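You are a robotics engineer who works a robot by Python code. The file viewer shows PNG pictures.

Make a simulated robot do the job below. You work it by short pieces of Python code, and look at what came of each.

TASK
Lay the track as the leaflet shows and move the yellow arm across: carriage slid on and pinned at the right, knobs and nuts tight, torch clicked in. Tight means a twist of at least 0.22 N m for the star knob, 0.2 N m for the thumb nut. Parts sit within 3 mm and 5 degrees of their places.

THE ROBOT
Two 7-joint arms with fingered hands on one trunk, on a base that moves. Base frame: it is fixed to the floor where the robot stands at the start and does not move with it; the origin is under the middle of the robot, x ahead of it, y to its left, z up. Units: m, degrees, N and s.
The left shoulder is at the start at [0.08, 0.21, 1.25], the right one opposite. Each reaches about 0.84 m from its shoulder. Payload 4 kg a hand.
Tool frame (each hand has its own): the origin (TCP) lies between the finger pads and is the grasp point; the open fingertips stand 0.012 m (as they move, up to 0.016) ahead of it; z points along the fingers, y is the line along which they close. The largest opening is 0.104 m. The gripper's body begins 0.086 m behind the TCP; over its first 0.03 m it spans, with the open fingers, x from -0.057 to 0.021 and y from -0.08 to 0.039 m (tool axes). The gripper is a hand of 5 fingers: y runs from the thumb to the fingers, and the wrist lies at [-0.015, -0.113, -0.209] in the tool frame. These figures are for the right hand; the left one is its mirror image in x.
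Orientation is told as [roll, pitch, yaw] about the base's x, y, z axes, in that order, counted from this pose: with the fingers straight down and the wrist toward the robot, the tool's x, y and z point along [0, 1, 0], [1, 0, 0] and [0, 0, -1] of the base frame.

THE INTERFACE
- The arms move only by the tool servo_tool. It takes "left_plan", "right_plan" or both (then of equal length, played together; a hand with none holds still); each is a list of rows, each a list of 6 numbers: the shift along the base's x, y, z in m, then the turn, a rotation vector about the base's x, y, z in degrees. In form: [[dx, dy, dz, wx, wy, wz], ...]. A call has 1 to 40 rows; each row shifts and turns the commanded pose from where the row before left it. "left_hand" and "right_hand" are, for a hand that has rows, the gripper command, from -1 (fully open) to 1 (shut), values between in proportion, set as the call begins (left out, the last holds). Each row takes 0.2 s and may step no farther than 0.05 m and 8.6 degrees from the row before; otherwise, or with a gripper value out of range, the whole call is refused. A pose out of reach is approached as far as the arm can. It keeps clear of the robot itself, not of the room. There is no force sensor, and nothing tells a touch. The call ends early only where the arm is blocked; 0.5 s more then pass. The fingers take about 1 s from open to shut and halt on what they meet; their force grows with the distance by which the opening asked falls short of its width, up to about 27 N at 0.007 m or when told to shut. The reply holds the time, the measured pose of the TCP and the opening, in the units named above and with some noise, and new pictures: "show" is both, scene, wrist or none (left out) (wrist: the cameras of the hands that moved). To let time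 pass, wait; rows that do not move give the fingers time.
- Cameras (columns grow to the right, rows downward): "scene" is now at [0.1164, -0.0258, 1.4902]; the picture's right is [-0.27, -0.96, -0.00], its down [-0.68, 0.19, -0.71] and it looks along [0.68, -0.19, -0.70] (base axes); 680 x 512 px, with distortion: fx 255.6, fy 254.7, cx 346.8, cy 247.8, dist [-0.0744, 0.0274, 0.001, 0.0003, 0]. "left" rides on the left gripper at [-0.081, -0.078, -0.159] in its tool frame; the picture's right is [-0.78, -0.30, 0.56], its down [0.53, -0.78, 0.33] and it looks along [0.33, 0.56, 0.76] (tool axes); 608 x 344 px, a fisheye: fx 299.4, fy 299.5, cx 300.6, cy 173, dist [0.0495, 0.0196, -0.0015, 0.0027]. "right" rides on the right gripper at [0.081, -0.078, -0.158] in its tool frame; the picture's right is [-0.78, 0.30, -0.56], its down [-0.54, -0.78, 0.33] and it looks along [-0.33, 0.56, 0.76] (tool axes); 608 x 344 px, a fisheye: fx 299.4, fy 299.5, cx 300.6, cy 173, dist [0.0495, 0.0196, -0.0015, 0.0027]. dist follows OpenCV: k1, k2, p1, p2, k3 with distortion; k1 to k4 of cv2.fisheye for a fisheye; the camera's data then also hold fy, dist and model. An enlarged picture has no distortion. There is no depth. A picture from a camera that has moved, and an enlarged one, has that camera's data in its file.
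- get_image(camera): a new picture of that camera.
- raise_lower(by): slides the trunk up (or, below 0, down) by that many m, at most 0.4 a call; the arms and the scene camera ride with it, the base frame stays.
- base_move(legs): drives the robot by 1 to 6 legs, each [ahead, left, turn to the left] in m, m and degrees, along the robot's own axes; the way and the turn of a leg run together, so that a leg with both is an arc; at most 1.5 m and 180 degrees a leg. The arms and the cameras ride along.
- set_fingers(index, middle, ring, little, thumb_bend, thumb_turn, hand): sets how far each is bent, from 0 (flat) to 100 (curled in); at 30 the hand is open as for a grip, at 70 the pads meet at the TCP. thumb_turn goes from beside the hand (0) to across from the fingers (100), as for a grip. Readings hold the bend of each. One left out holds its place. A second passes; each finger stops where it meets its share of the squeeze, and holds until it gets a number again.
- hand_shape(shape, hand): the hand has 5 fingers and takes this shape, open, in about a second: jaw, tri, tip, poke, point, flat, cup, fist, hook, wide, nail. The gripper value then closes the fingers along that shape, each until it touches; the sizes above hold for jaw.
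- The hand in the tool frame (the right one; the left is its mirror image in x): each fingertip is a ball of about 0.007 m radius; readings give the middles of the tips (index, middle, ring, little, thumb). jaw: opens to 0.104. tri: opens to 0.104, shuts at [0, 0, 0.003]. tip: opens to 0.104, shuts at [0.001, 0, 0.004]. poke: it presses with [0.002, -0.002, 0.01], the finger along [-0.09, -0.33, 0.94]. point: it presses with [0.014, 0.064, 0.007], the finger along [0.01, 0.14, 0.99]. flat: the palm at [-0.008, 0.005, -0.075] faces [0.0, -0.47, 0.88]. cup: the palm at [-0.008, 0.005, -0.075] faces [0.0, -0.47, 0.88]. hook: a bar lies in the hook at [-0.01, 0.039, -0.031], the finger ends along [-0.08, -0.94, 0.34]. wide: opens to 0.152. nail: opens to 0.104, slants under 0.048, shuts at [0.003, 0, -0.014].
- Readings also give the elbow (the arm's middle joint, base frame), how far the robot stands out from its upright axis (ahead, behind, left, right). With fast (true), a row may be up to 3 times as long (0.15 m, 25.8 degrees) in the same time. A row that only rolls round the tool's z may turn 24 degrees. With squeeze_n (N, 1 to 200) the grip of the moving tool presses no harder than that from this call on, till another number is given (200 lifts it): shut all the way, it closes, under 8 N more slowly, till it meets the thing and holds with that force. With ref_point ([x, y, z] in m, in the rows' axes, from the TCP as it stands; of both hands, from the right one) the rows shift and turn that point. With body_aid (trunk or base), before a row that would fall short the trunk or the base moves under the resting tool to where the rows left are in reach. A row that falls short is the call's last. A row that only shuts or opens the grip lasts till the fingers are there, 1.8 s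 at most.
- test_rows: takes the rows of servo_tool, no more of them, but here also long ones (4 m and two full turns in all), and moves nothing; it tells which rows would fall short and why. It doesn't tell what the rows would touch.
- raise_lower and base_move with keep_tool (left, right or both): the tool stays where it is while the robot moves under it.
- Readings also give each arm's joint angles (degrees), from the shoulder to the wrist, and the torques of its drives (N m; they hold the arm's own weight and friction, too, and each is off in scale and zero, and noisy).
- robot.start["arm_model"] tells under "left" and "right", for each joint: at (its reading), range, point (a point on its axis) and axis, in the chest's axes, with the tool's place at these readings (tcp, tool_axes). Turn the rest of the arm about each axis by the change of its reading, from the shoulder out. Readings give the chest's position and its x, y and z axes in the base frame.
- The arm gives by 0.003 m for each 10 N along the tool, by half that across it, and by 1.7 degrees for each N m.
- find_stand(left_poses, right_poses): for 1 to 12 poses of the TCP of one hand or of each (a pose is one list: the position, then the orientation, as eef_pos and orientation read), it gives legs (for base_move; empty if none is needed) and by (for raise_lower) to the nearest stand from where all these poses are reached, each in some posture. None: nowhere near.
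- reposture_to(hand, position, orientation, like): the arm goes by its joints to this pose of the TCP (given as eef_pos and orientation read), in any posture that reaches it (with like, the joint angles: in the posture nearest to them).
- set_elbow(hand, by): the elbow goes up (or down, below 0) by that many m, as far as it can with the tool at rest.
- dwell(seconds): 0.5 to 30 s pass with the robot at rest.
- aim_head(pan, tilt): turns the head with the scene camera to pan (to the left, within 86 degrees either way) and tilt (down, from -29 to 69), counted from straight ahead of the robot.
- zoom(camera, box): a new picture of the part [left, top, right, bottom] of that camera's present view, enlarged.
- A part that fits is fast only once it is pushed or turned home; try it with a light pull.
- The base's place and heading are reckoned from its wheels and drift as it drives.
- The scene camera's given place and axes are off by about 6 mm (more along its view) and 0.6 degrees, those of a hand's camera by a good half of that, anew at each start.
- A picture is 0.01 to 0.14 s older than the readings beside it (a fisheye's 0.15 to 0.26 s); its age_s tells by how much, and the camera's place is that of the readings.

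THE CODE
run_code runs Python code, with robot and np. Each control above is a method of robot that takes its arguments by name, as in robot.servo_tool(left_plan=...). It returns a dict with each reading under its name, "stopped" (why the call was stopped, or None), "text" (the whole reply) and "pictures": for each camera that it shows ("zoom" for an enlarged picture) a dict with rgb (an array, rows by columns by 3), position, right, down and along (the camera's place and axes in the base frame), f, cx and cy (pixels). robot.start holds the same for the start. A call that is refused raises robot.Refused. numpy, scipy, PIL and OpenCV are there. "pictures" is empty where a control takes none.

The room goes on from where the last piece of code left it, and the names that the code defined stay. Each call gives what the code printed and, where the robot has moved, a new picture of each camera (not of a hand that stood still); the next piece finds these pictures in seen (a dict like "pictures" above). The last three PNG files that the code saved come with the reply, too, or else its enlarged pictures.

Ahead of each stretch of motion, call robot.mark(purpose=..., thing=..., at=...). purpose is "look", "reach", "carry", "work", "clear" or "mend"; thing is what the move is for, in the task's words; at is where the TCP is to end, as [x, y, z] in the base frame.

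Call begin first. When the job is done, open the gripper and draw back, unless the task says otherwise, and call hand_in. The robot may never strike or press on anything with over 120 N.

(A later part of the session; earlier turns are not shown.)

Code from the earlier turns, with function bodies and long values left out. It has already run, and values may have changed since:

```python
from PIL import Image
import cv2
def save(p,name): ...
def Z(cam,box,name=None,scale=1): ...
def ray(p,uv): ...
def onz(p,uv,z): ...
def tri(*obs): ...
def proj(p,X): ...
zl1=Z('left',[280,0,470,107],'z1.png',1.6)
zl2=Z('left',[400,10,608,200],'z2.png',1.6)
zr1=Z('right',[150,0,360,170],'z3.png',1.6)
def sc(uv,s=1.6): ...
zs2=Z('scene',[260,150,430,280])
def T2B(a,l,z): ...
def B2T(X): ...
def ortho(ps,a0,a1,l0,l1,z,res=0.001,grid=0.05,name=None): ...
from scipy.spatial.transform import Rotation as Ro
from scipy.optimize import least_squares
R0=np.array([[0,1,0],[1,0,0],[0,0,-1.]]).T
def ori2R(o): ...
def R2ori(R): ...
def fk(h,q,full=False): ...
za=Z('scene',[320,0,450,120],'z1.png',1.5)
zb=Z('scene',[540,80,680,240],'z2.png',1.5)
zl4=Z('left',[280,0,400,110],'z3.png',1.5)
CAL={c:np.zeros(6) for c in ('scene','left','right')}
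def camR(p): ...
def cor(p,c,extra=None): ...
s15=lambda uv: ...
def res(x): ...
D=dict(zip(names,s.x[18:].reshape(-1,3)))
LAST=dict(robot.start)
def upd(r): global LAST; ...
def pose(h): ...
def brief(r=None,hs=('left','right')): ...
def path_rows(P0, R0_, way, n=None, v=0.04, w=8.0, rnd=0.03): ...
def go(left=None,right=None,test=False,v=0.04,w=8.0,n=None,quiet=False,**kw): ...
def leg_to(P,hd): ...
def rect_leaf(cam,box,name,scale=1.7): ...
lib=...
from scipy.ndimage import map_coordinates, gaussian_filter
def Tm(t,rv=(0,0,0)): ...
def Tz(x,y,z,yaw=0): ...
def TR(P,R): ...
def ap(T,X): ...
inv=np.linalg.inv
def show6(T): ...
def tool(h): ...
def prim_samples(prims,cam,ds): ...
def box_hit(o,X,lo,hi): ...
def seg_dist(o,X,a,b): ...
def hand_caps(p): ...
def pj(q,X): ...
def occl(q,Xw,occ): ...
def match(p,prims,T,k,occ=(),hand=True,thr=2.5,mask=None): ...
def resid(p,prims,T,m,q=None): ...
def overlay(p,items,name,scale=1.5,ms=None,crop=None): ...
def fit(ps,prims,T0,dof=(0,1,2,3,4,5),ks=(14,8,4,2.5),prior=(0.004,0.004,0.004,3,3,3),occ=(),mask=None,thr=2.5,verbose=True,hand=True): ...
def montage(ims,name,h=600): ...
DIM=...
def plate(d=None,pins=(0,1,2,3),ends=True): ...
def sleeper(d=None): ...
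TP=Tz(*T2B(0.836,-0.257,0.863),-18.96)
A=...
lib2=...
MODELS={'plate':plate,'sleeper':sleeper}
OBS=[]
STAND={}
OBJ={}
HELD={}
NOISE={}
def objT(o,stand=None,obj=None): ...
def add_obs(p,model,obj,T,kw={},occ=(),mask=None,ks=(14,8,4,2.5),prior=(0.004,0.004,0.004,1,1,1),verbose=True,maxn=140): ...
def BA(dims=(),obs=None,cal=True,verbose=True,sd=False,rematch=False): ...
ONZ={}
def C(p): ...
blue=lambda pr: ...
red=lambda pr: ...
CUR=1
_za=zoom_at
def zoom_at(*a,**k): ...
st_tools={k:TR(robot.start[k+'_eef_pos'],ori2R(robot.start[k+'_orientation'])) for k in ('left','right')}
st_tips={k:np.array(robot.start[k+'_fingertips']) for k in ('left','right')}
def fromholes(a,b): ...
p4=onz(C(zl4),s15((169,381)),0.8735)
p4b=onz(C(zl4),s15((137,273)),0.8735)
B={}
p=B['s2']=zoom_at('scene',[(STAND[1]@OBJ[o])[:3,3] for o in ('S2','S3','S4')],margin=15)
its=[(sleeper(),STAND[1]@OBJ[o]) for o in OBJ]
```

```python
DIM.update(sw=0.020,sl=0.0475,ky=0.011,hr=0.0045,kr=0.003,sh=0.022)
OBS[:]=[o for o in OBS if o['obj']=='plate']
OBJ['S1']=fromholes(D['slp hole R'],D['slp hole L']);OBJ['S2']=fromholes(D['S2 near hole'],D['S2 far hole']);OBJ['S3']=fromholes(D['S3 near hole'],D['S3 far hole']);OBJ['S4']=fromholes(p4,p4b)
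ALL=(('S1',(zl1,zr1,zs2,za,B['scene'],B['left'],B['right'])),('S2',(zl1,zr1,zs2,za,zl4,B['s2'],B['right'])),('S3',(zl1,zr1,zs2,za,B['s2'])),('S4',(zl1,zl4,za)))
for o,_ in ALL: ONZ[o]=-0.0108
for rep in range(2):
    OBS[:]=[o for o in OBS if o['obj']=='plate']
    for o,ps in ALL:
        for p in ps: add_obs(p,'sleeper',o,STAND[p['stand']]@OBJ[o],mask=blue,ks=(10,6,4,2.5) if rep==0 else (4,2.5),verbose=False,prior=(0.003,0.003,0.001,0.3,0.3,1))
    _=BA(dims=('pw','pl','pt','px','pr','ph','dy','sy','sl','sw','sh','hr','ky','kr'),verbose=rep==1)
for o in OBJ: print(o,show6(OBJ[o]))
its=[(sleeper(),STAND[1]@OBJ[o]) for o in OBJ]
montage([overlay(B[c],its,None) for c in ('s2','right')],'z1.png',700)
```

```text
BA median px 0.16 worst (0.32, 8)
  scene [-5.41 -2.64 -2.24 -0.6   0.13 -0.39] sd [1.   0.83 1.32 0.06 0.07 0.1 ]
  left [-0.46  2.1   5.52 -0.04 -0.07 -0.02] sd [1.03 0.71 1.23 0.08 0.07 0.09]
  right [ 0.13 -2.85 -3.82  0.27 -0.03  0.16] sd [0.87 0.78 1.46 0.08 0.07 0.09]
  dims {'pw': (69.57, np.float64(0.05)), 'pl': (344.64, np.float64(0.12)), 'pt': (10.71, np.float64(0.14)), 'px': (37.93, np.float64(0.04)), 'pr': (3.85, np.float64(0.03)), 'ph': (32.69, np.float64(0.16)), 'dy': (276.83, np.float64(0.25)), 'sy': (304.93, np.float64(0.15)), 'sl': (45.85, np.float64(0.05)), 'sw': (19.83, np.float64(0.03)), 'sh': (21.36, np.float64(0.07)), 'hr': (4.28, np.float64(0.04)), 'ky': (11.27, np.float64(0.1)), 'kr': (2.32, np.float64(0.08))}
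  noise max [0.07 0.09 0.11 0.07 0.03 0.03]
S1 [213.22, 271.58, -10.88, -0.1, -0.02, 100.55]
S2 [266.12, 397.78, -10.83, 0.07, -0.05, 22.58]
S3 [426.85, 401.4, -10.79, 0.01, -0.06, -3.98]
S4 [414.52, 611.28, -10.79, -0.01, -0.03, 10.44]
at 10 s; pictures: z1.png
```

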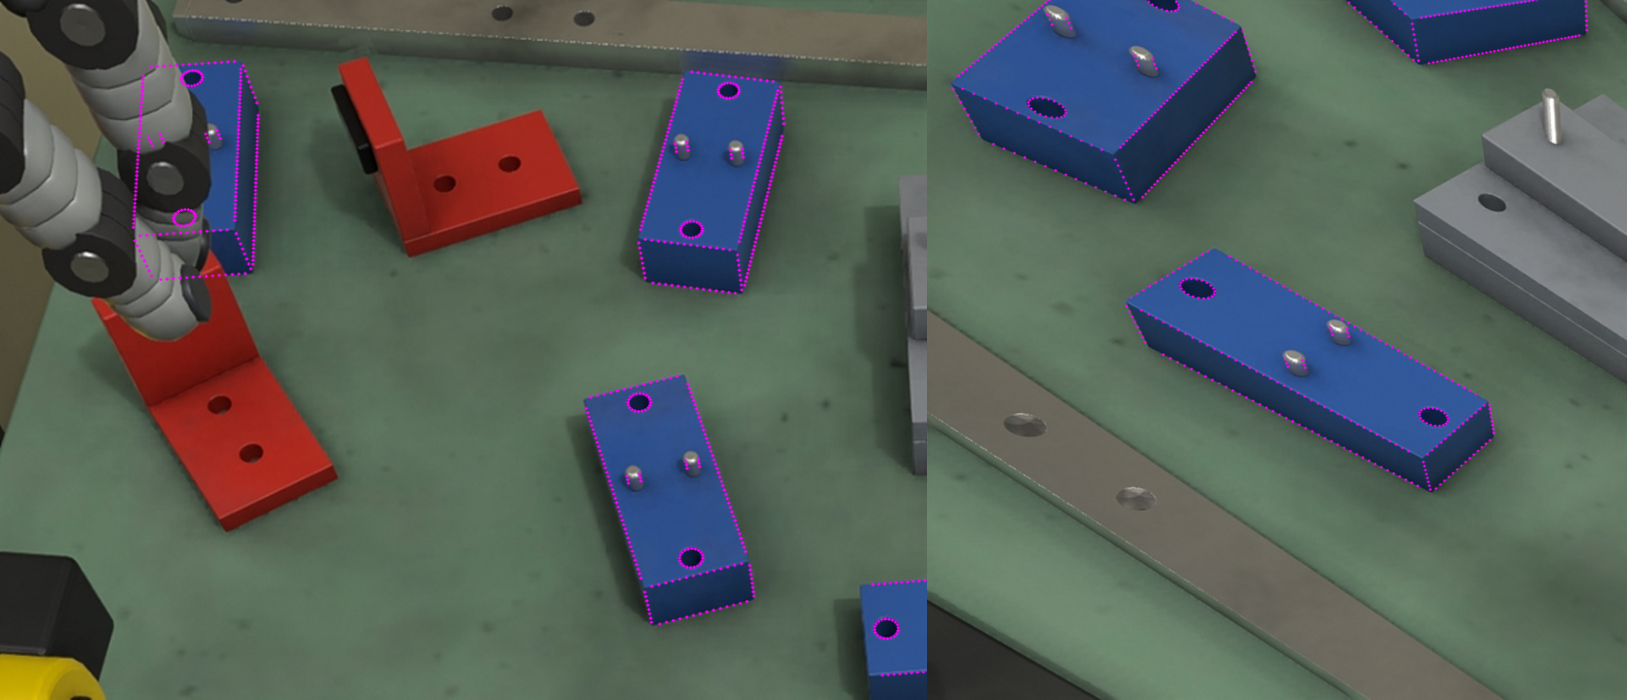

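```python
def PW(x,y,z): return ap(STAND[CUR],[x,y,z])
def RW(yaw,tilt=0,pitch=0):
    # tool orientation: yaw from the plate's x; tilt about tool y (wrist back toward +x of tool), pitch about tool x
    return STAND[CUR][:3,:3]@Ro.from_euler('z',yaw,degrees=True).as_matrix()@R0@Ro.from_euler('yx',[-tilt,pitch],degrees=True).as_matrix()
def gv(w): return float(np.clip(1-2*w/0.104,-1,1))
def inP(X): return ap(inv(STAND[CUR]),X)
def elb(): print('elbows (plate frame)',inP(LAST['left_elbow']).round(3),inP(LAST['right_elbow']).round(3))
def way(T): return (T[:3,3].copy(),T[:3,:3].copy())
def up(T,d): T=T.copy();T[2,3]+=d;return T
print(RW(90,20)[:,2]@STAND[1][:3,:3])
G1=TR(PW(0.2132,0.2716,-0.0108+0.019),RW(10.55))@Tm((0.003,0,0))
robot.mark(purpose='reach',thing='blue sleeper',at=list(G1[:3,3]))
r=go(right=[way(up(G1,0.07))],right_hand=gv(0.066));elb()
print(r['right_fingertips'],r['right_bend'])
def look_obj(cam,o,model='sleeper',mask=blue,add=True,**k):
    T=STAND[CUR]@OBJ[o];P=prim_samples(MODELS[model](),np.array([1,1,1.]),0)[0]
    p=zoom_at(cam,ap(T,P[::10]),**k)
    if add: add_obs(p,model,o,T,mask=mask,prior=(0.003,0.003,0.002,0.5,0.5,1))
    return p
pa=look_obj('right','S1');pb=look_obj('right','S2')
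pc=zoom_at('right',PW(0,0.26,0),minsz=1.6)
montage([overlay(p,its+[(plate(),STAND[1])],None) for p in (pa,pb,pc)],'z1.png',500)
```

```text
[ 0.342  -0.     -0.9397]
t 13.5 stopped None base [0.4607, -0.1906, -14.6] chest z 1.2489
  right [0.9903, -0.3311, 0.9411] [-0.2, 0.0, -8.6] w 0.0669 q [15.6, 57.0, -73.6, 86.5, 24.5, -80.4, 55.6] elb [0.6892, -0.5531, 1.0793]
elbows (plate frame) [-0.172  0.729  0.346] [-0.    -0.033  0.217]
[[0.0062, 0.0403, 0.0044], [-0.0114, 0.0406, 0.0044], [-0.0267, 0.0412, 0.0006], [-0.0422, 0.0419, -0.0114], [-0.0012, -0.0413, 0.0027]] [45.0, 45.0, 44.0, 44.0, 44.0, 99.0]
fit [('right', 177, 0.15)] sd [0.06, 0.05, 0.12, 0.08, 0.1, 0.04] moved [-0.12, 2.65, 0.09, 0.66, 0.26, -0.18]
fit [('right', 185, 0.16)] sd [0.08, 0.05, 0.12, 0.15, 0.06, 0.03] moved [-2.92, 0.65, 1.41, -0.1, 0.29, -0.09]
at 14 s; pictures: scene, right, z1.png
```

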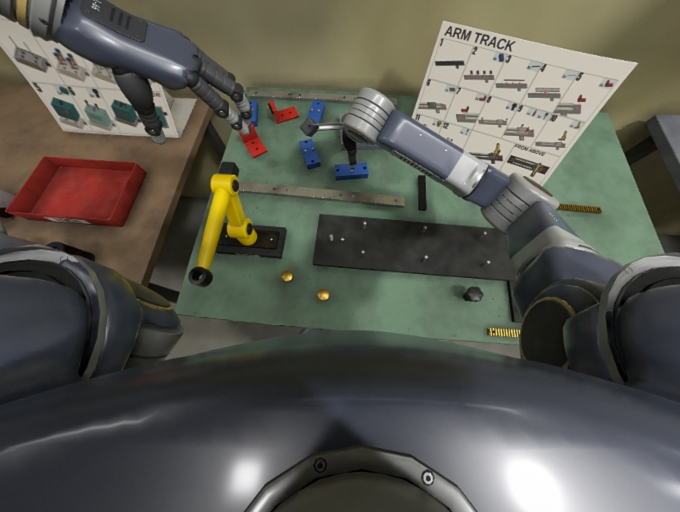

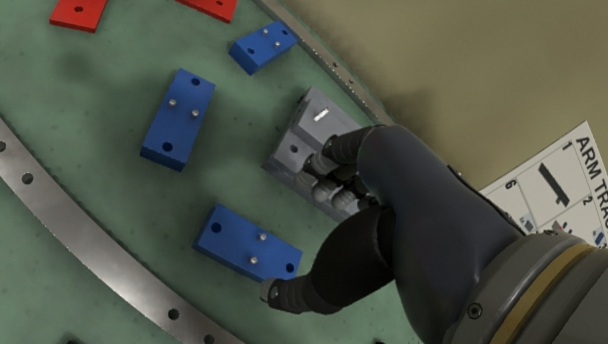

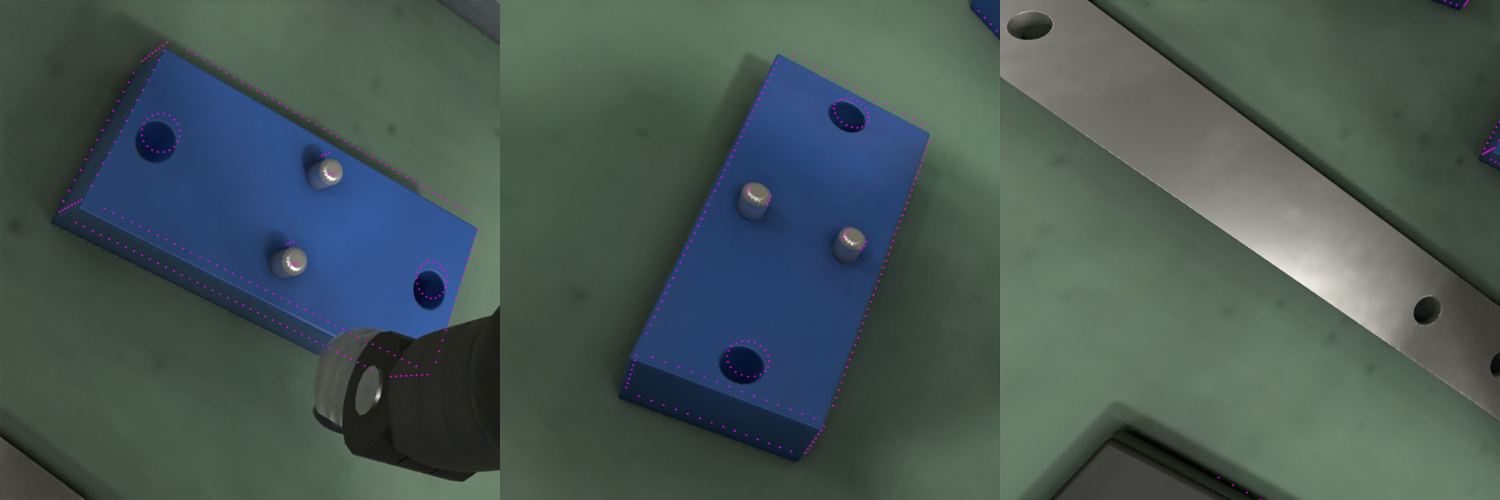

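```python
print(pa['position'],pa['age_s'])
pa2=look_obj('right','S1',add=False);print(pa2['position'],pa2['age_s'])
for p in (pa,pa2): fit([p],sleeper(),STAND[1]@OBJ['S1'],mask=blue,prior=(0.003,0.003,0.002,0.5,0.5,1))
print({k:v for k,v in seen['right'].items() if k!='rgb'})
P,R=fk('right',LAST['right_joint angles']);Cx=np.array(LAST['chest axes']).T
print(Cx@P+LAST['chest position'],LAST['right_eef_pos'],G1[:3,3])
```

```text
[ 0.924  -0.2384  1.1011] 0.172
[ 0.924  -0.2384  1.1011] 0.172
fit [('right', 177, 0.15)] sd [0.06, 0.05, 0.12, 0.08, 0.1, 0.04] moved [-0.12, 2.65, 0.09, 0.66, 0.26, -0.18]
fit [('right', 177, 0.14)] sd [0.06, 0.05, 0.12, 0.08, 0.1, 0.04] moved [-0.09, 2.66, 0.12, 0.65, 0.22, -0.17]
{'position': array([ 0.924 , -0.2384,  1.1011]), 'right': array([ 0.1749, -0.8095,  0.5604]), 'down': array([-0.8484, -0.4127, -0.3314]), 'along': array([ 0.4996, -0.4175, -0.759 ]), 'f': 299.4, 'cx': 300.6, 'cy': 173.0, 'fy': 299.5, 'dist': array([ 0.0495,  0.0196, -0.0015,  0.0027]), 'model': 'fisheye', 'age_s': 0.172}
[ 0.9879 -0.3288  0.9442] [0.9903, -0.3311, 0.9411] [ 0.991  -0.3316  0.8703]
at 14 s; pictures: 075_zoom.png
```

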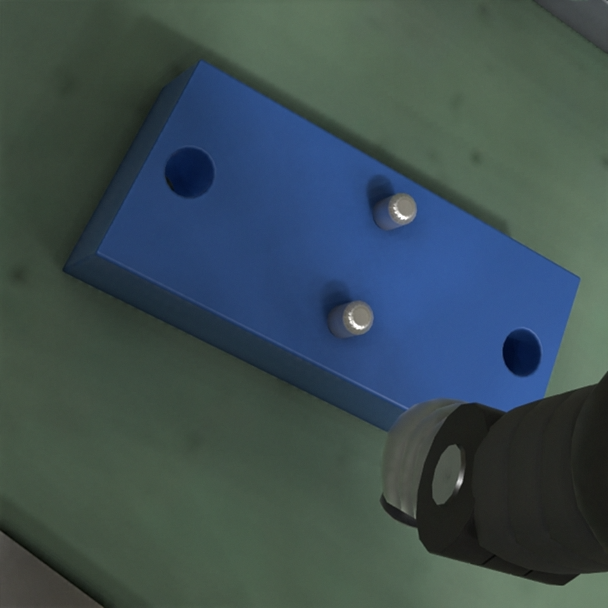

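```python
def dwell(s=0.5): return upd(robot.dwell(seconds=s))
dwell();brief(hs=['right'])
pa2=look_obj('right','S1',add=False);print(pa2['position'],pa2['age_s'])
fit([pa2],sleeper(),STAND[1]@OBJ['S1'],mask=blue,prior=(0.003,0.003,0.002,0.5,0.5,1))
OBS[:]=[o for o in OBS if o['p'] is not pa and o['p'] is not pb]
pa=look_obj('right','S1');pb=look_obj('right','S2');pb=look_obj('right','S3');ps=look_obj('scene','S1')
ps=zoom_at('scene',PW(0,0.24,0),minsz=1.2);add_obs(ps,'plate','plate',STAND[1])
_=BA(dims=('pw','pl','pt','px','pr','ph','dy','sy','sl','sw','sh','hr','ky','kr'))
for k,v in NOISE.items(): print(k,(v*np.r_[[1000]*3,[57.3]*3]).round(2))
montage([overlay(p,[(sleeper(),STAND[1]@OBJ[o]) for o in OBJ]+[(plate(),STAND[1])],None) for p in (pa,ps)],'z1.png',500)
```

```text
t 14.0 stopped None base [0.4607, -0.1906, -14.6] chest z 1.2489
  right [0.9903, -0.3311, 0.941] [-0.2, 0.0, -8.5] w 0.0669 q [15.6, 57.0, -73.6, 86.4, 24.5, -80.4, 55.6] elb [0.6892, -0.5531, 1.0793]
[ 0.924  -0.2384  1.101 ] 0.181
fit [('right', 183, 0.15)] sd [0.06, 0.04, 0.12, 0.08, 0.1, 0.04] moved [0.86, 1.78, 0.07, 0.64, 0.25, -0.15]
fit [('right', 178, 0.12)] sd [0.07, 0.05, 0.12, 0.08, 0.1, 0.04] moved [0.95, 1.81, 0.16, 0.64, 0.14, -0.12]
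fit [('right', 185, 0.15)] sd [0.08, 0.05, 0.12, 0.15, 0.06, 0.03] moved [-1.97, 1.4, 1.35, -0.11, 0.31, -0.07]
fit [('right', 232, 0.13)] sd [0.18, 0.05, 0.13, 0.07, 0.04, 0.03] moved [-2.23, 0.28, 0.75, -0.14, 0.0, -0.02]
fit [('scene', 171, 0.08)] sd [0.16, 0.49, 0.64, 0.16, 0.3, 0.23] moved [0.18, -0.13, -0.01, -0.25, 0.06, -0.08]
fit [('scene', 304, 0.18)] sd [0.14, 0.03, 0.41, 0.08, 0.09, 0.03] moved [0.23, 0.34, -0.72, 0.12, 0.07, 0.02]
BA median px 0.17 worst (0.41, 33)
  scene [-4.09 -2.63 -1.57 -0.62  0.05 -0.53] sd [0.76 0.8  1.2  0.05 0.05 0.07]
  left [ 0.21  1.66  6.31 -0.13 -0.1  -0.13] sd [0.96 0.66 1.09 0.07 0.07 0.07]
  right [ 0.66 -2.75 -1.86  0.38 -0.11  0.04] sd [0.8  0.72 1.14 0.06 0.06 0.06]
  dims {'pw': (69.54, np.float64(0.04)), 'pl': (344.62, np.float64(0.1)), 'pt': (10.8, np.float64(0.14)), 'px': (37.92, np.float64(0.04)), 'pr': (3.86, np.float64(0.03)), 'ph': (32.67, np.float64(0.16)), 'dy': (276.75, np.float64(0.24)), 'sy': (304.91, np.float64(0.13)), 'sl': (45.83, np.float64(0.04)), 'sw': (19.83, np.float64(0.02)), 'sh': (21.41, np.float64(0.06)), 'hr': (4.39, np.float64(0.03)), 'ky': (11.4, np.float64(0.07)), 'kr': (2.43, np.float64(0.06))}
  noise max [0.13 0.1  0.26 0.06 0.06 0.05]
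(0, 'left') [-0.03  0.09 -0.07 -0.05 -0.01 -0.01]
(0, 'right') [ 0.1   0.07 -0.09 -0.06  0.02 -0.02]
(0, 'scene') [-0.07  0.03  0.06 -0.02 -0.03  0.02]
(1, 'scene') [ 0.02 -0.1   0.11  0.02 -0.01 -0.  ]
(9.9, 'left') [ 0.03 -0.06  0.11  0.04  0.    0.01]
(9.9, 'right') [-0.13 -0.08 -0.18  0.06 -0.06  0.05]
(9.9, 'scene') [-0.01 -0.   -0.05 -0.01  0.03 -0.01]
(14.0, 'right') [ 0.05 -0.04  0.26  0.03  0.02 -0.03]
(14.0, 'scene') [ 0.04  0.05 -0.13 -0.    0.01 -0.02]
at 14 s; pictures: scene, z1.png
```

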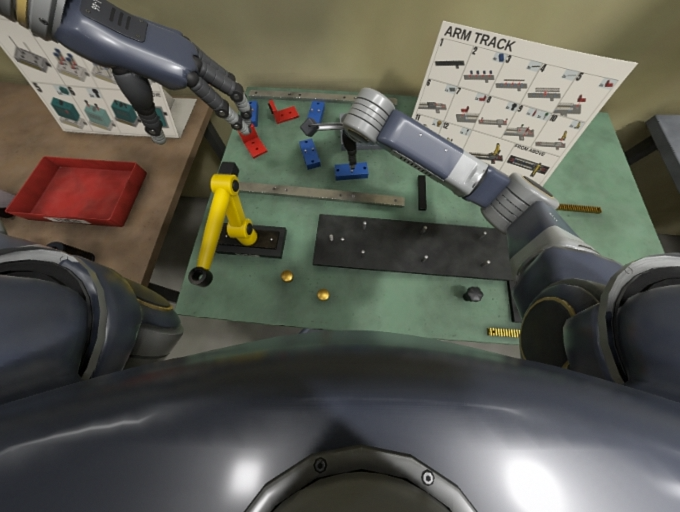

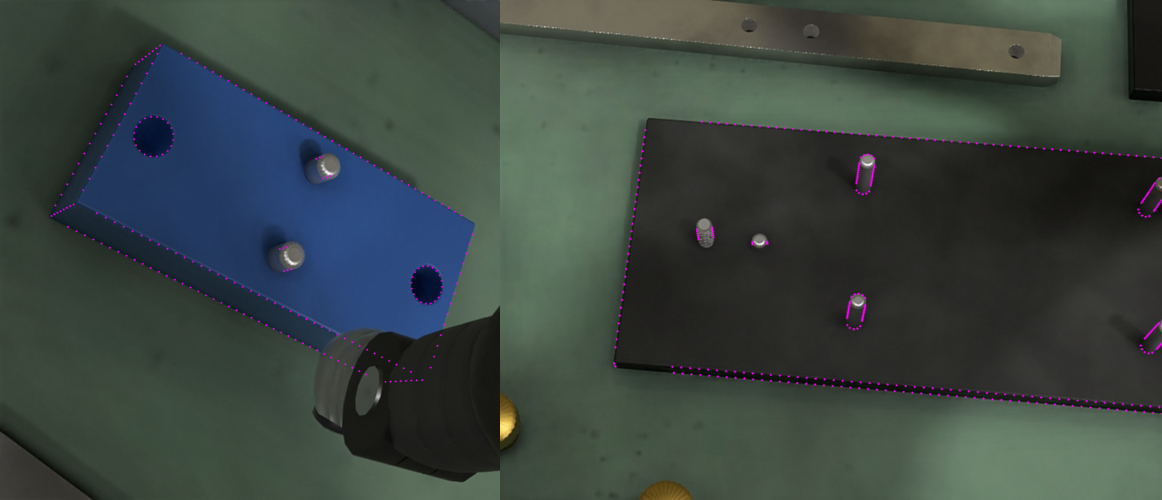

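```python
lib2=open('lib2.py').read().replace("for k in ky: pw[idx['n',k]]=1/np.r_[[0.0003]*3,[np.radians(0.06)]*3]","for k in ky: pw[idx['n',k]]=1/np.r_[[0.0003]*3,[np.radians(0.06)]*3]/LOOSE.get(k[0],1)")
open('lib2.py','w').write(lib2)
def redef(src,name):
    import ast
    for n in ast.parse(src).body:
        if isinstance(n,ast.FunctionDef) and n.name==name: exec(compile(ast.Module([n],[]),name,'exec'),globals())
redef(lib2,'BA');LOOSE={9.9:6}
_=BA()
print(show6(OBJ['S1']),show6(STAND[1]))
def grasp_pose(o,h=0.019,yaw=None,tilt=0,dx=0.003):
    T=OBJ[o];y=np.degrees(np.arctan2(T[1,0],T[0,0]))-90
    y=(y-yaw+90)%180-90+yaw
    return TR(PW(T[0,3],T[1,3],T[2,3]+h),RW(y,tilt))@Tm((dx,0,0))
G1=grasp_pose('S1',yaw=0)
robot.mark(purpose='reach',thing='blue sleeper',at=list(G1[:3,3]))
r=go(right=[way(G1)],v=0.025)
def grip(h,val,**k):
    r=upd(robot.servo_tool(**{h+'_plan':[[0]*6],h+'_hand':val},**k));print('grip',r[h+'_width'],r[h+'_bend'],r[h+'_fingertips'],r['stopped']);return r
grip('right',1);dwell();brief(hs=['right'])
pa=look_obj('right','S1',add=False)
Tn=fit([pa],sleeper(),STAND[1]@OBJ['S1'],mask=blue,prior=(0.003,0.003,0.002,1,1,3))
print('in hand',show6(inv(tool('right'))@Tn))
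overlay(pa,[(sleeper(),Tn)],'z1.png',1.2);
```

```text
BA median px 0.17 worst (0.39, 33)
  scene [-3.05 -1.54 -1.81 -0.62  0.06 -0.51] sd [1.21 1.08 1.36 0.06 0.07 0.08]
  left [ 1.32  1.89  5.19 -0.18 -0.09 -0.11] sd [1.31 1.01 1.3  0.09 0.08 0.09]
  right [ 0.85 -1.25 -2.04  0.32 -0.05  0.01] sd [1.02 1.13 1.39 0.07 0.07 0.08]
  noise max [0.69 0.63 1.55 0.2  0.06 0.11]
[213.07, 271.53, -10.91, -0.05, -0.01, 100.53] [699.14, -522.59, 861.32, 0.01, 0.03, -19.01]
t 15.3 stopped None base [0.4607, -0.1906, -14.6] chest z 1.2487
  right [0.9878, -0.3291, 0.8806] [0.4, 0.9, -8.7] w 0.0687 q [16.3, 51.3, -77.5, 80.7, 20.6, -71.9, 56.4] elb [0.6683, -0.5481, 1.0592]
grip 0.0026 [74.0, 75.0, 72.0, 72.0, 58.0, 100.0] [[0.0046, -0.0103, -0.0012], [-0.0111, -0.0088, -0.0011], [-0.0267, 0.0003, 0.0012], [-0.0438, 0.0018, -0.012], [-0.0004, -0.0172, 0.0009]] None
t 19.0 stopped None base [0.4607, -0.1906, -14.6] chest z 1.2479
  right [0.9892, -0.3318, 0.8708] [0.2, -0.2, -8.6] w 0.0049 q [17.0, 50.1, -78.6, 80.8, 18.4, -70.6, 57.3] elb [0.6685, -0.5493, 1.0514]
fit [('right', 0, None)] sd [3.0, 3.0, 2.0, 1.0, 1.0, 3.0] moved [-0.0, 0.0, -0.0, -0.0, 0.0, -0.0]
in hand [-3.51, 0.27, 20.42, -179.82, -0.17, -0.13]
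at 19 s; pictures: scene, right, z1.png
```

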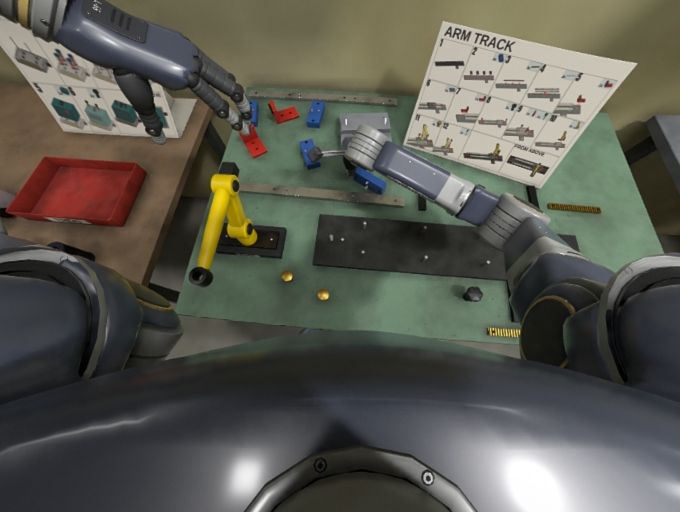

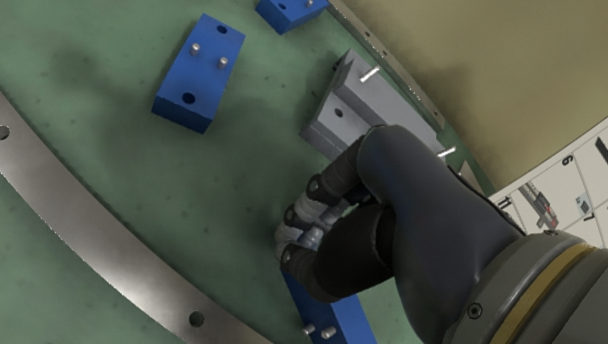

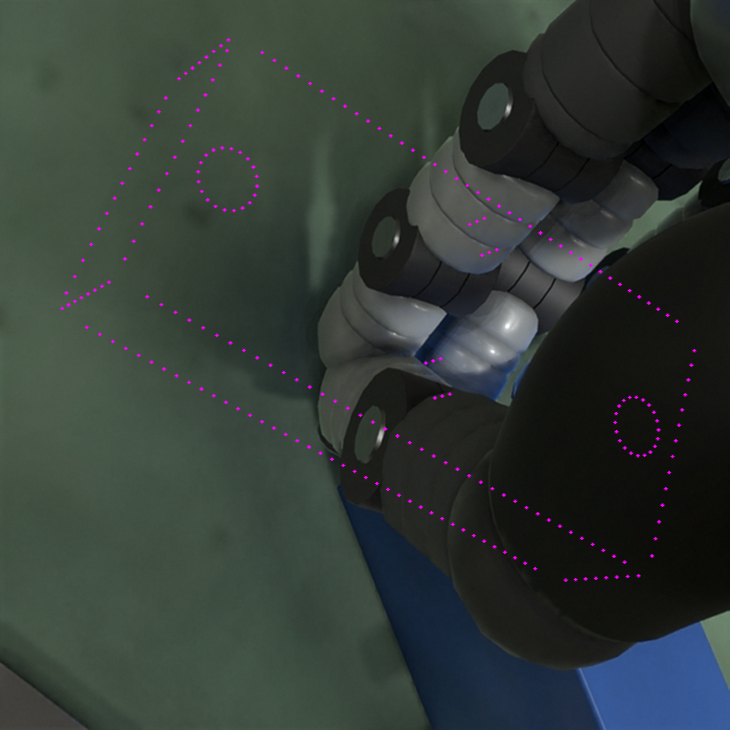

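```python
print(r['text'])
print(LAST['right_joint torques'],LAST['right_fingertips'])
print(G1[:3,3])
p1=zoom_at('scene',PW(0.22,0.25,0),name='z1.png',scale=1.5)
p2=Z('right',[200,120,424,344],'z2.png',1.4)
p3=zoom_at('left',PW(0.22,0.25,0),name='z3.png',scale=1.4)
```

```text
t: 15.3
left_eef_pos: [0.8554, -0.0822, 1.2006]
left_orientation: [0.1, -0.2, -94.9]
left_width: 0.1038
left_shape: jaw
left_bend: [30.0, 30.0, 30.0, 30.0, 30.0, 97.0]
left_fingertips: [[-0.0059, 0.0581, 0.0032], [0.0102, 0.0591, 0.0028], [0.028, 0.0597, 0.0008], [0.0429, 0.0573, -0.0192], [0.0003, -0.0586, 0.0024]]
left_joint angles: [62.7, 84.2, -46.4, 105.1, 118.3, -101.7, -26.9]
left_joint torques: [0.17, 8.51, 3.56, -1.29, 0.29, 0.89, -0.24]
left_elbow: [0.7763, 0.2232, 1.2082]
right_eef_pos: [0.9878, -0.3291, 0.8806]
right_orientation: [0.4, 0.9, -8.7]
right_width: 0.0687
right_shape: jaw
right_bend: [45.0, 45.0, 44.0, 44.0, 42.0, 99.0]
right_fingertips: [[0.0062, 0.0403, 0.0044], [-0.0114, 0.0406, 0.0044], [-0.0267, 0.0412, 0.0006], [-0.0422, 0.0419, -0.0114], [-0.0013, -0.0463, 0.0023]]
right_joint angles: [16.3, 51.3, -77.5, 80.7, 20.6, -71.9, 56.4]
right_joint torques: [0.46, 4.78, -0.34, -1.08, -0.25, -0.32, -0.1]
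right_elbow: [0.6683, -0.5481, 1.0592]
right joints allow a turn about the tool's z of: [110.0, -130.0]
trunk travel left (down, up): [-0.623, 0.217]
robot x, y, heading: [0.4607, -0.1906, -14.6]
stands out: [0.619, 0.27, 0.556, 0.364]
chest position: [0.4592, -0.1884, 1.2487]
chest axes: [[0.9673, -0.2536, 0.0003], [0.2536, 0.9673, -0.0012], [0.0001, 0.0013, 1.0]]
head pan, tilt: [0.1, 68.7]
[-0.23, 10.34, 3.69, 4.23, -0.34, 0.27, 0.11] [[0.0051, -0.0067, 0.0009], [-0.011, -0.0023, 0.0012], [-0.0267, 0.0011, -0.0011], [-0.0433, 0.0052, -0.0113], [0.0011, -0.0147, 0.0017]]
[ 0.9895 -0.3323  0.8694]
at 19 s; pictures: z1.png, z2.png, z3.png
```

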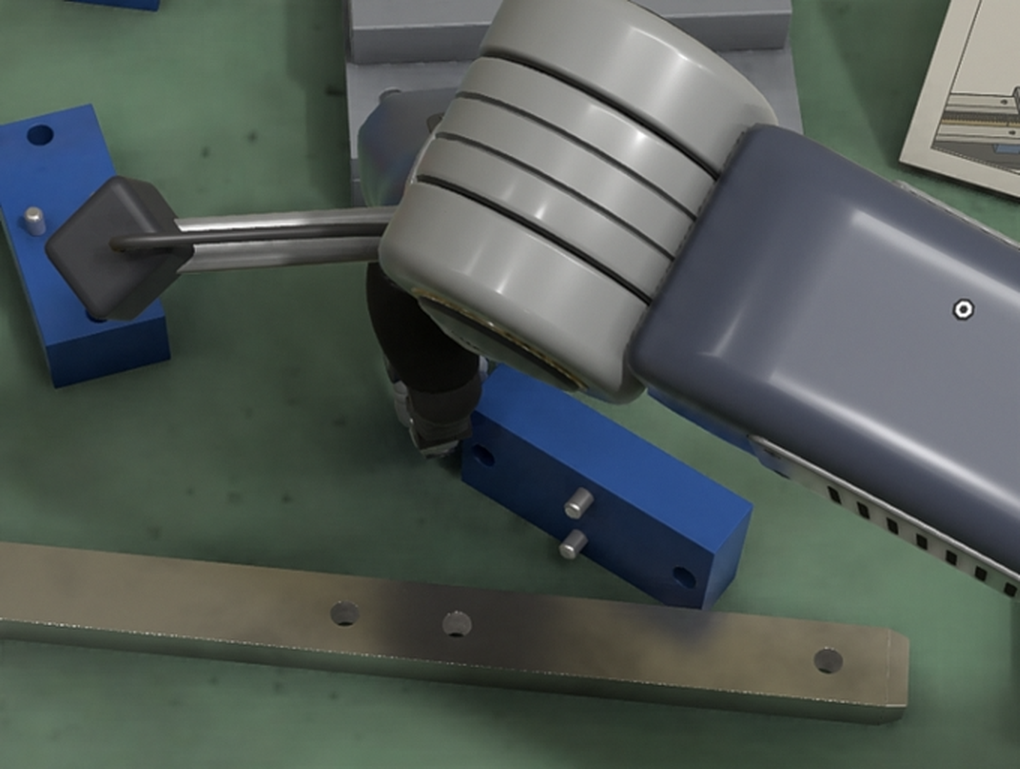

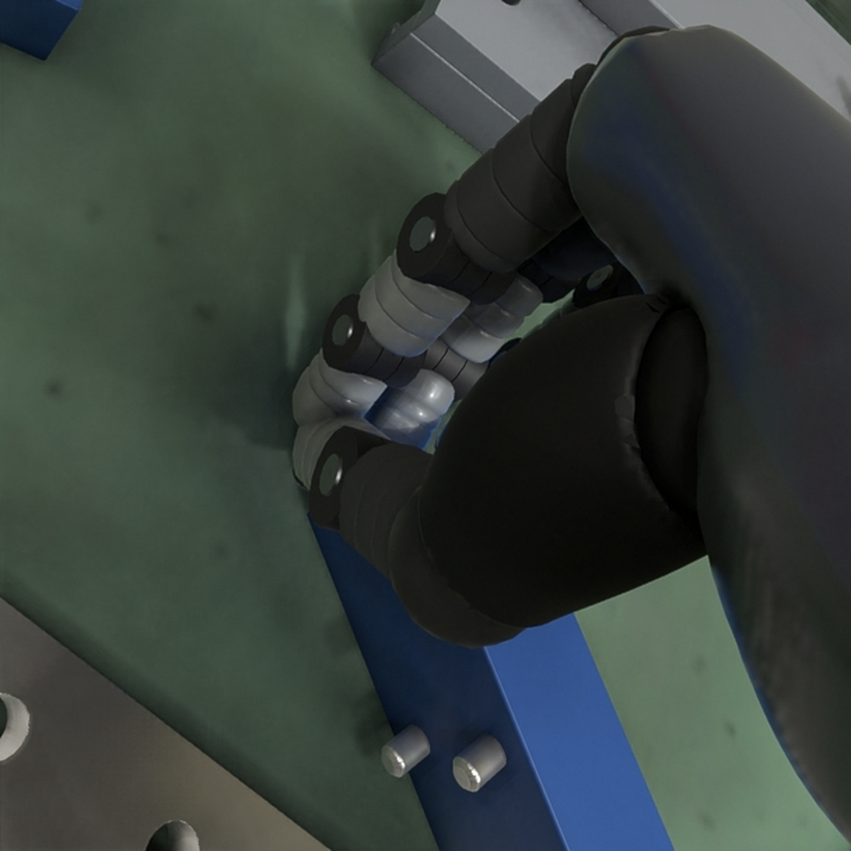

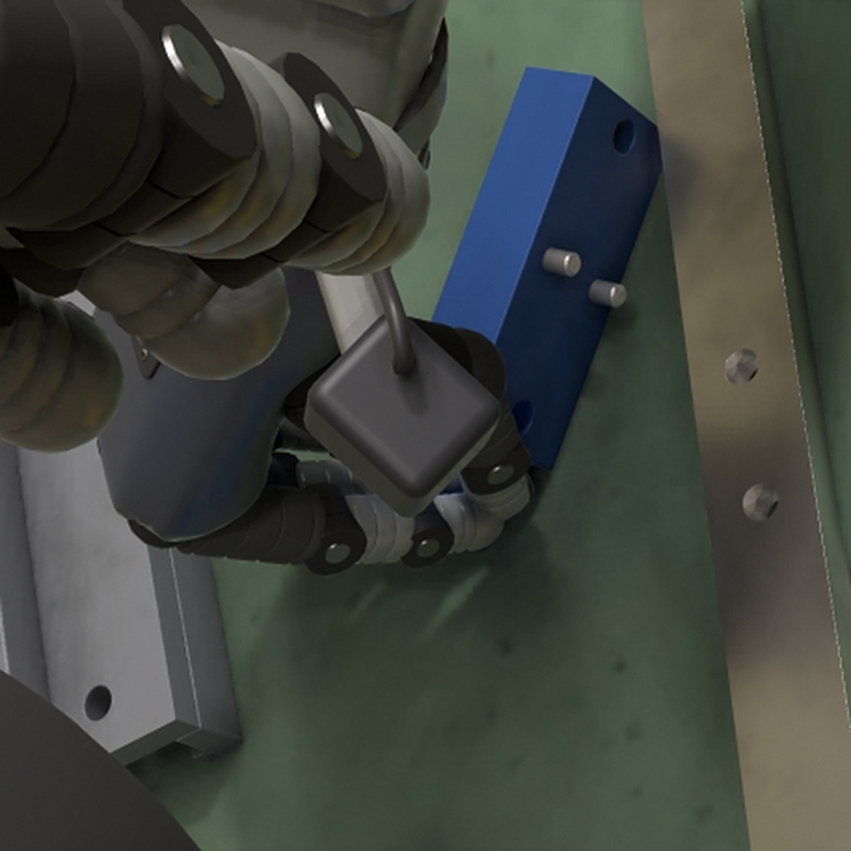

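```python
def jac(h,rd):
    q=np.array(rd[h+'_joint angles']);P,R=fk(h,q);Cx=np.array(rd['chest axes']).T;J=np.zeros((6,7))
    for i in range(7):
        d=q.copy();d[i]+=0.01;P2,R2=fk(h,d);J[:3,i]=Cx@(P2-P)/np.radians(0.01);J[3:,i]=Cx@Ro.from_matrix(R2@R.T).as_rotvec()/np.radians(0.01)
    return J
J=jac('right',r);dt=np.array(LAST['right_joint torques'])-np.array(r['right_joint torques'])
w=np.linalg.lstsq(J.T,dt,rcond=None)[0];Rt=ori2R(r['right_orientation']);print('F tool',Rt.T@w[:3],'M tool',Rt.T@w[3:],'res',J.T@w-dt)
Tb=TR(r['right_eef_pos'],Rt)
print('tips in old sleeper frame',ap(inv(STAND[1]@OBJ['S1'])@Tb,r['right_fingertips']))
print(path_rows(*way(pa2['tools']['right']),[way(G1)],v=0.025))
for p in (p1,p3):
    im=overlay(p,[(sleeper(),STAND[1]@OBJ[o]) for o in ('S1','S2')],None,1.2)
    for u in pj(C(p),ap(tool('right'),LAST['right_fingertips']))*1.2: cv2.circle(im,(int(u[0]),int(u[1])),4,(0,255,0),-1)
    for u in pj(C(p),ap(Tb,r['right_fingertips']))*1.2: cv2.circle(im,(int(u[0]),int(u[1])),4,(255,255,0),-1)
    p['ov']=im
montage([p1['ov'],p3['ov']],'z1.png',650)
```

```text
F tool [  0.0445  -5.2231 -20.1443] M tool [ 0.7367  0.1073 -0.0036] res [-0.0075 -0.0264  0.0365  0.     -0.0235 -0.0095 -0.0266]
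tips in old sleeper frame [[ 0.012  -0.0381  0.0252]
 [-0.0056 -0.0384  0.0251]
 [-0.0209 -0.039   0.0288]
 [-0.0365 -0.0398  0.0407]
 [ 0.0048  0.0484  0.0287]]
[[-0.00013834318941674528, -0.00019901071647077107, -0.011938199455452936, 0.036022919689763705, -0.0013973491149158824, 0.004228714683082119], [-0.00027668637883337954, -0.0003980214329414866, -0.023876398910906094, 0.07204583937952737, -0.002794698229831756, 0.008457429366165803], [-0.00027668637883349056, -0.0003980214329414866, -0.02387639891090587, 0.0720458393795274, -0.0027946982298317578, 0.00845742936616567], [-0.00013834318941674528, -0.00019901071647077107, -0.011938199455453047, 0.03602291968976368, -0.0013973491149158771, 0.004228714683082862]]
at 19 s; pictures: z1.png
```

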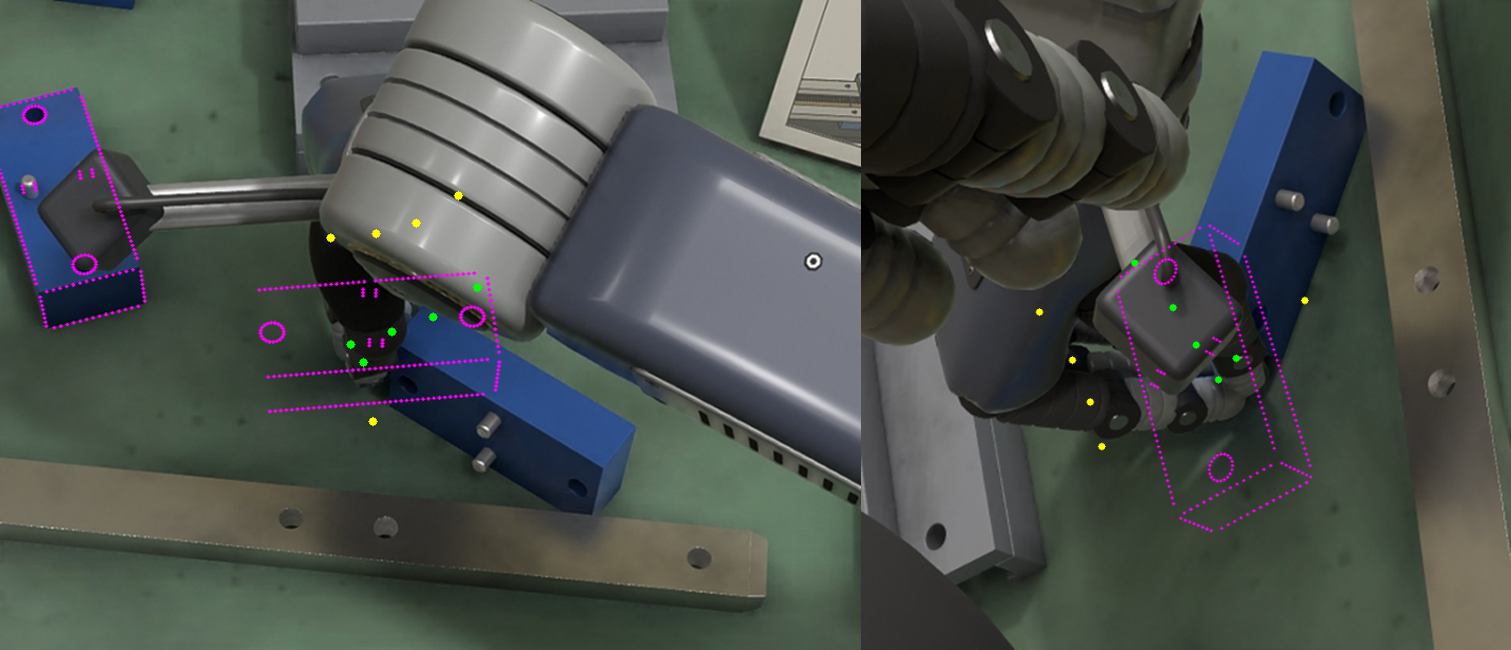

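```python
DIM['kr']=0.0033
p2.update(cam='right',t=LAST['t'],stand=1,tools=p1['tools'],tips=p1['tips'])
hR,_=tri((C(p1),s15((683,577))),(C(p3),sc((625,136),1.4)));kU,_=tri((C(p1),s15((573,508))),(C(p3),sc((571,264),1.4)))
hL=onz(C(p1),s15((483,455)),hR[2]);print(inP(hR),inP(hL),inP(kU))
a,b=inP(hL),inP(hR);ex=(a-b);ex[2]=0;ex/=np.linalg.norm(ex);ez=np.array([-ex[1],ex[0],0]);ey=np.cross(ez,ex)
Ts=TR((a+b)/2-ez*0.0214,np.stack([ex,ey,ez],1));Ts[2,3]=-0.0108+0.02
Tw=fit([p1,p2,p3],sleeper(),STAND[1]@Ts,mask=blue,prior=(0.003,0.003,0.003,2,2,2));Ts=inv(STAND[1])@Tw;print(show6(Ts),ez)
zs=zoom_at('scene',PW(0.36,0.25,0))
montage([overlay(p,[(sleeper(),Tw)],None) for p in (p1,p3)],'z1.png',500)
montage([zs['rgb']],'z2.png',500)
```

```text
[ 0.1537  0.1912 -0.0001] [ 0.1951  0.2564 -0.0001] [0.1684 0.2273 0.0106]
fit [('scene', 160, 0.14), ('right', 23, 1.92), ('left', 33, 0.36)] sd [0.07, 0.15, 0.1, 0.12, 0.13, 0.18] moved [-0.16, 9.39, -0.78, -0.01, -1.32, -0.1]
[193.0, 211.76, -0.19, -90.01, -0.1, 58.86] [-0.8438  0.5366  0.    ]
at 19 s; pictures: z1.png, z2.png
```

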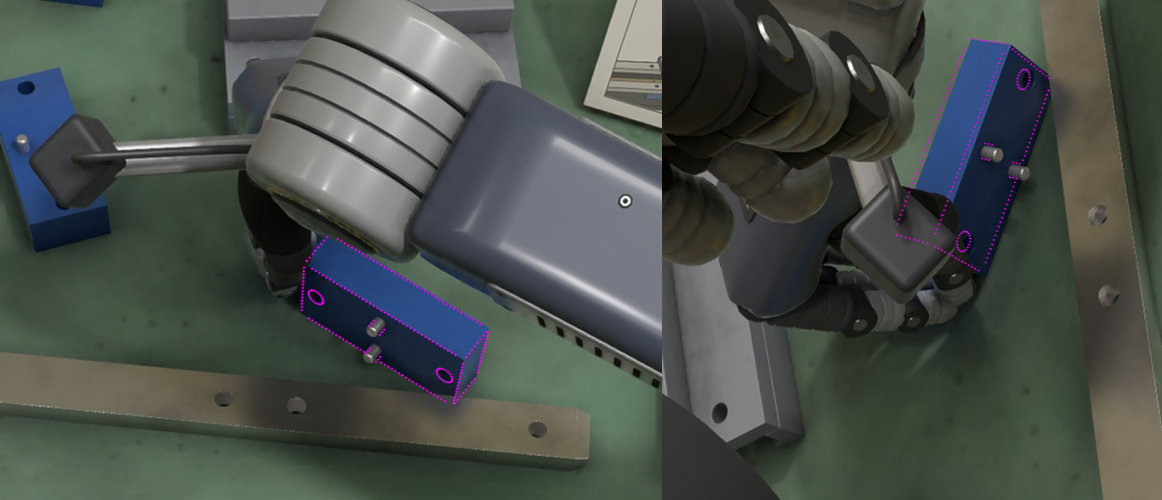

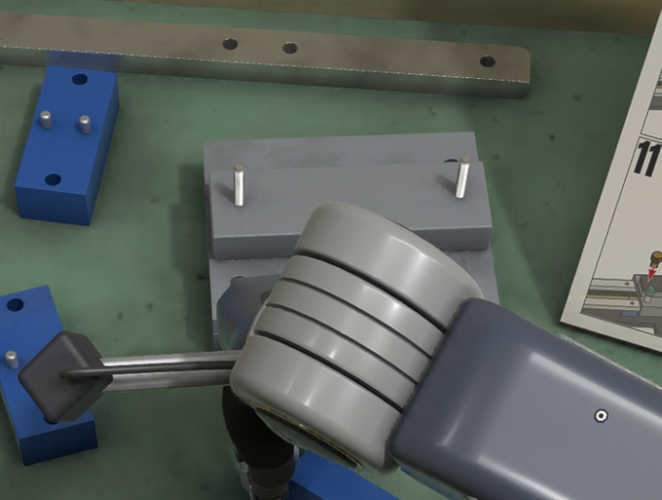

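```python
ims=[]
for p,(x0,y0,x1,y1) in ((p1,(280,220,530,430)),(p3,(290,30,500,360))):
    im=overlay(p,[(sleeper(),Tw)],None,3.0)[y0*3:y1*3,x0*3:x1*3]
    ims.append(np.clip((im/255.)**0.7*255,0,255).astype(np.uint8))
montage(ims,'z1.png',850)
p2b=zoom_at('right',Tw[:3,3],minsz=1.3)
overlay(p2b,[(sleeper(),Tw)],'z2.png',1.4);
```

```text
at 19 s; pictures: z1.png, z2.png
```

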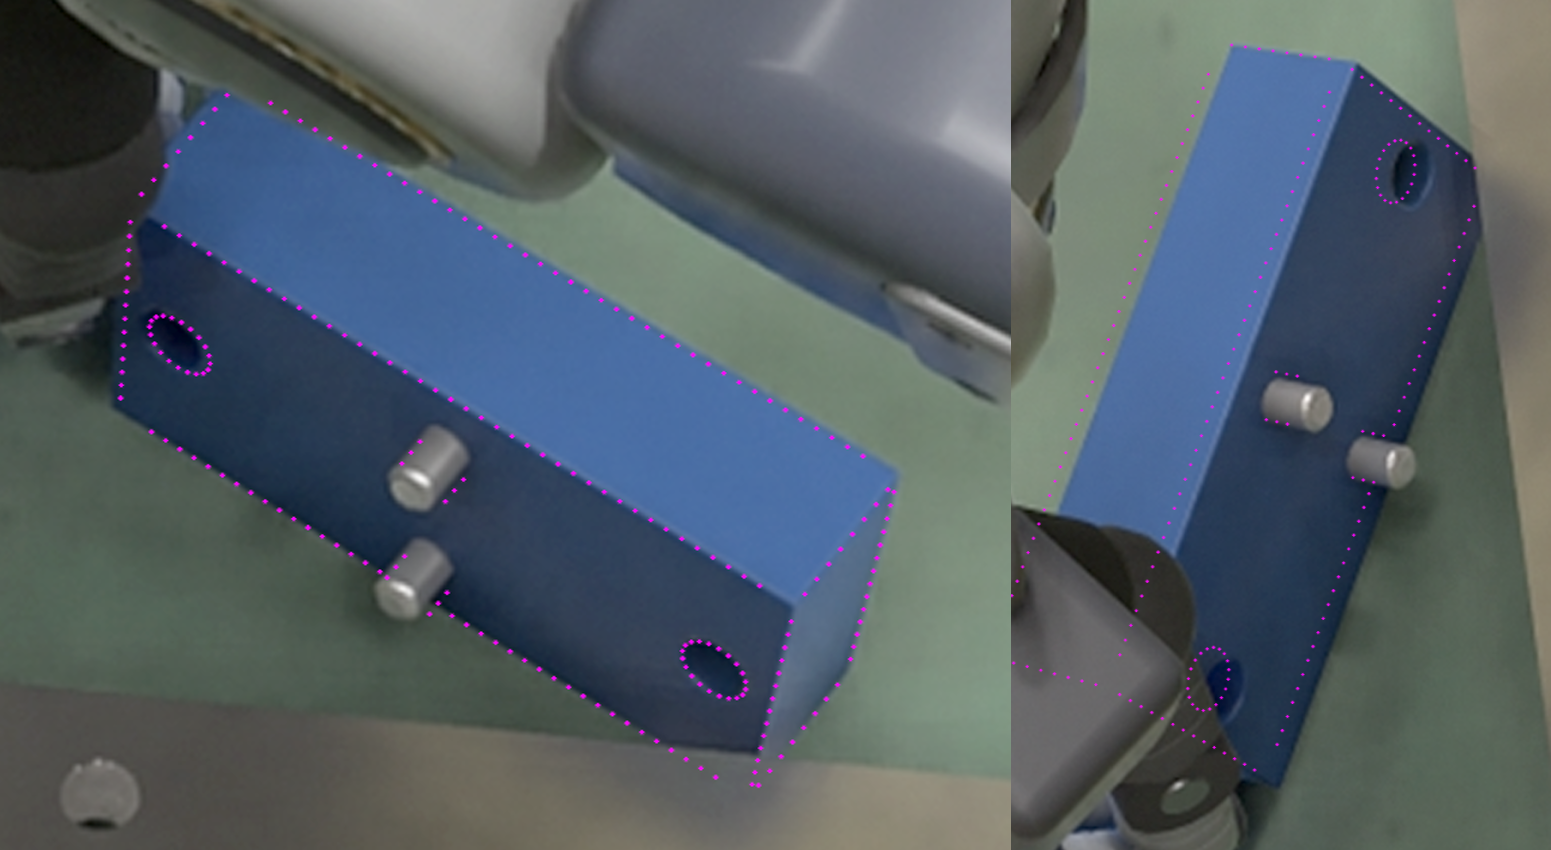

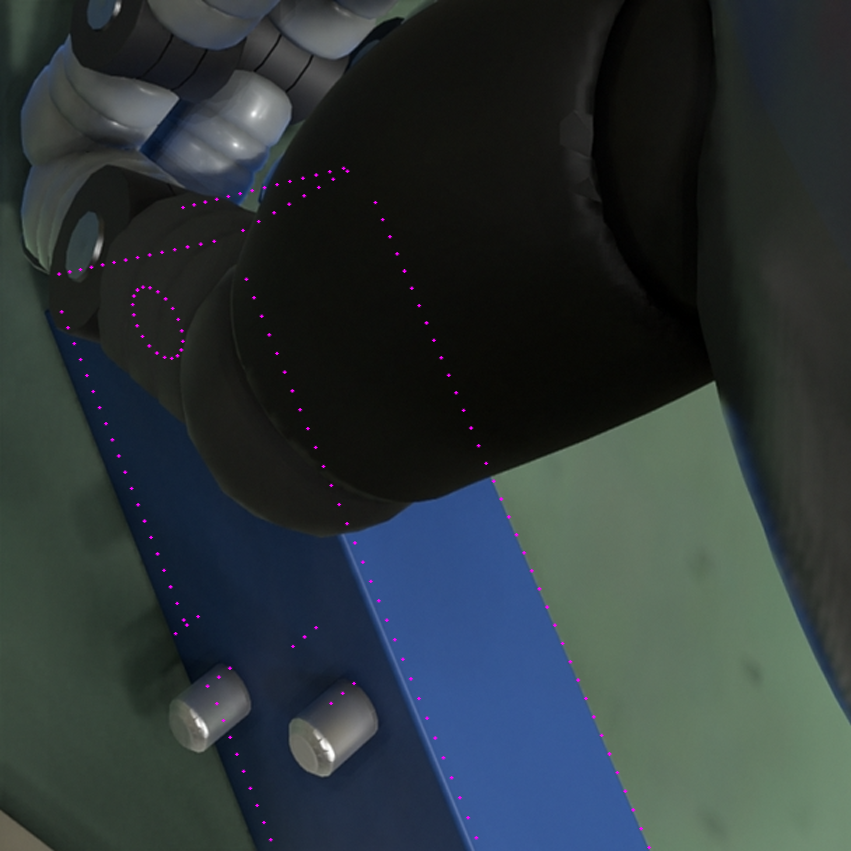

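```python
o=C(p1)['position'];d=Tw[:3,3]-o
for dz in (0.003,0.009):
    T2=Tw.copy();T2[:3,3]=o+d*(1+dz/d[2])
    T3=fit([p1,p3,p2b],sleeper(),T2,mask=blue,prior=(0.003,0.003,0.003,1,1,1),hand=False,ks=(10,6,4,2.5));print(show6(inv(STAND[1])@T3))
ims=[]
for p,(x0,y0,x1,y1) in ((p1,(280,220,530,430)),(p3,(290,30,500,360)),(p2b,(0,200,500,608))):
    ims.append(overlay(p,[(sleeper(),T3)],None,2.0)[y0*2:y1*2,x0*2:x1*2])
montage(ims,'z1.png',500)
```

```text
fit [('scene', 208, 0.26), ('left', 44, 0.62), ('right', 24, 0.3)] sd [0.06, 0.11, 0.08, 0.11, 0.11, 0.15] moved [1.02, 3.21, -2.04, 0.09, -0.01, -0.07]
[193.09, 211.76, -0.4, -89.92, -0.17, 58.87]
fit [('scene', 78, 0.64), ('left', 37, 1.5), ('right', 63, 0.15)] sd [0.06, 0.1, 0.06, 0.06, 0.1, 0.13] moved [0.48, 2.3, 0.2, 0.14, 0.37, 0.86]
[186.51, 212.82, 6.51, -89.88, 0.76, 58.49]
at 19 s; pictures: z1.png
```

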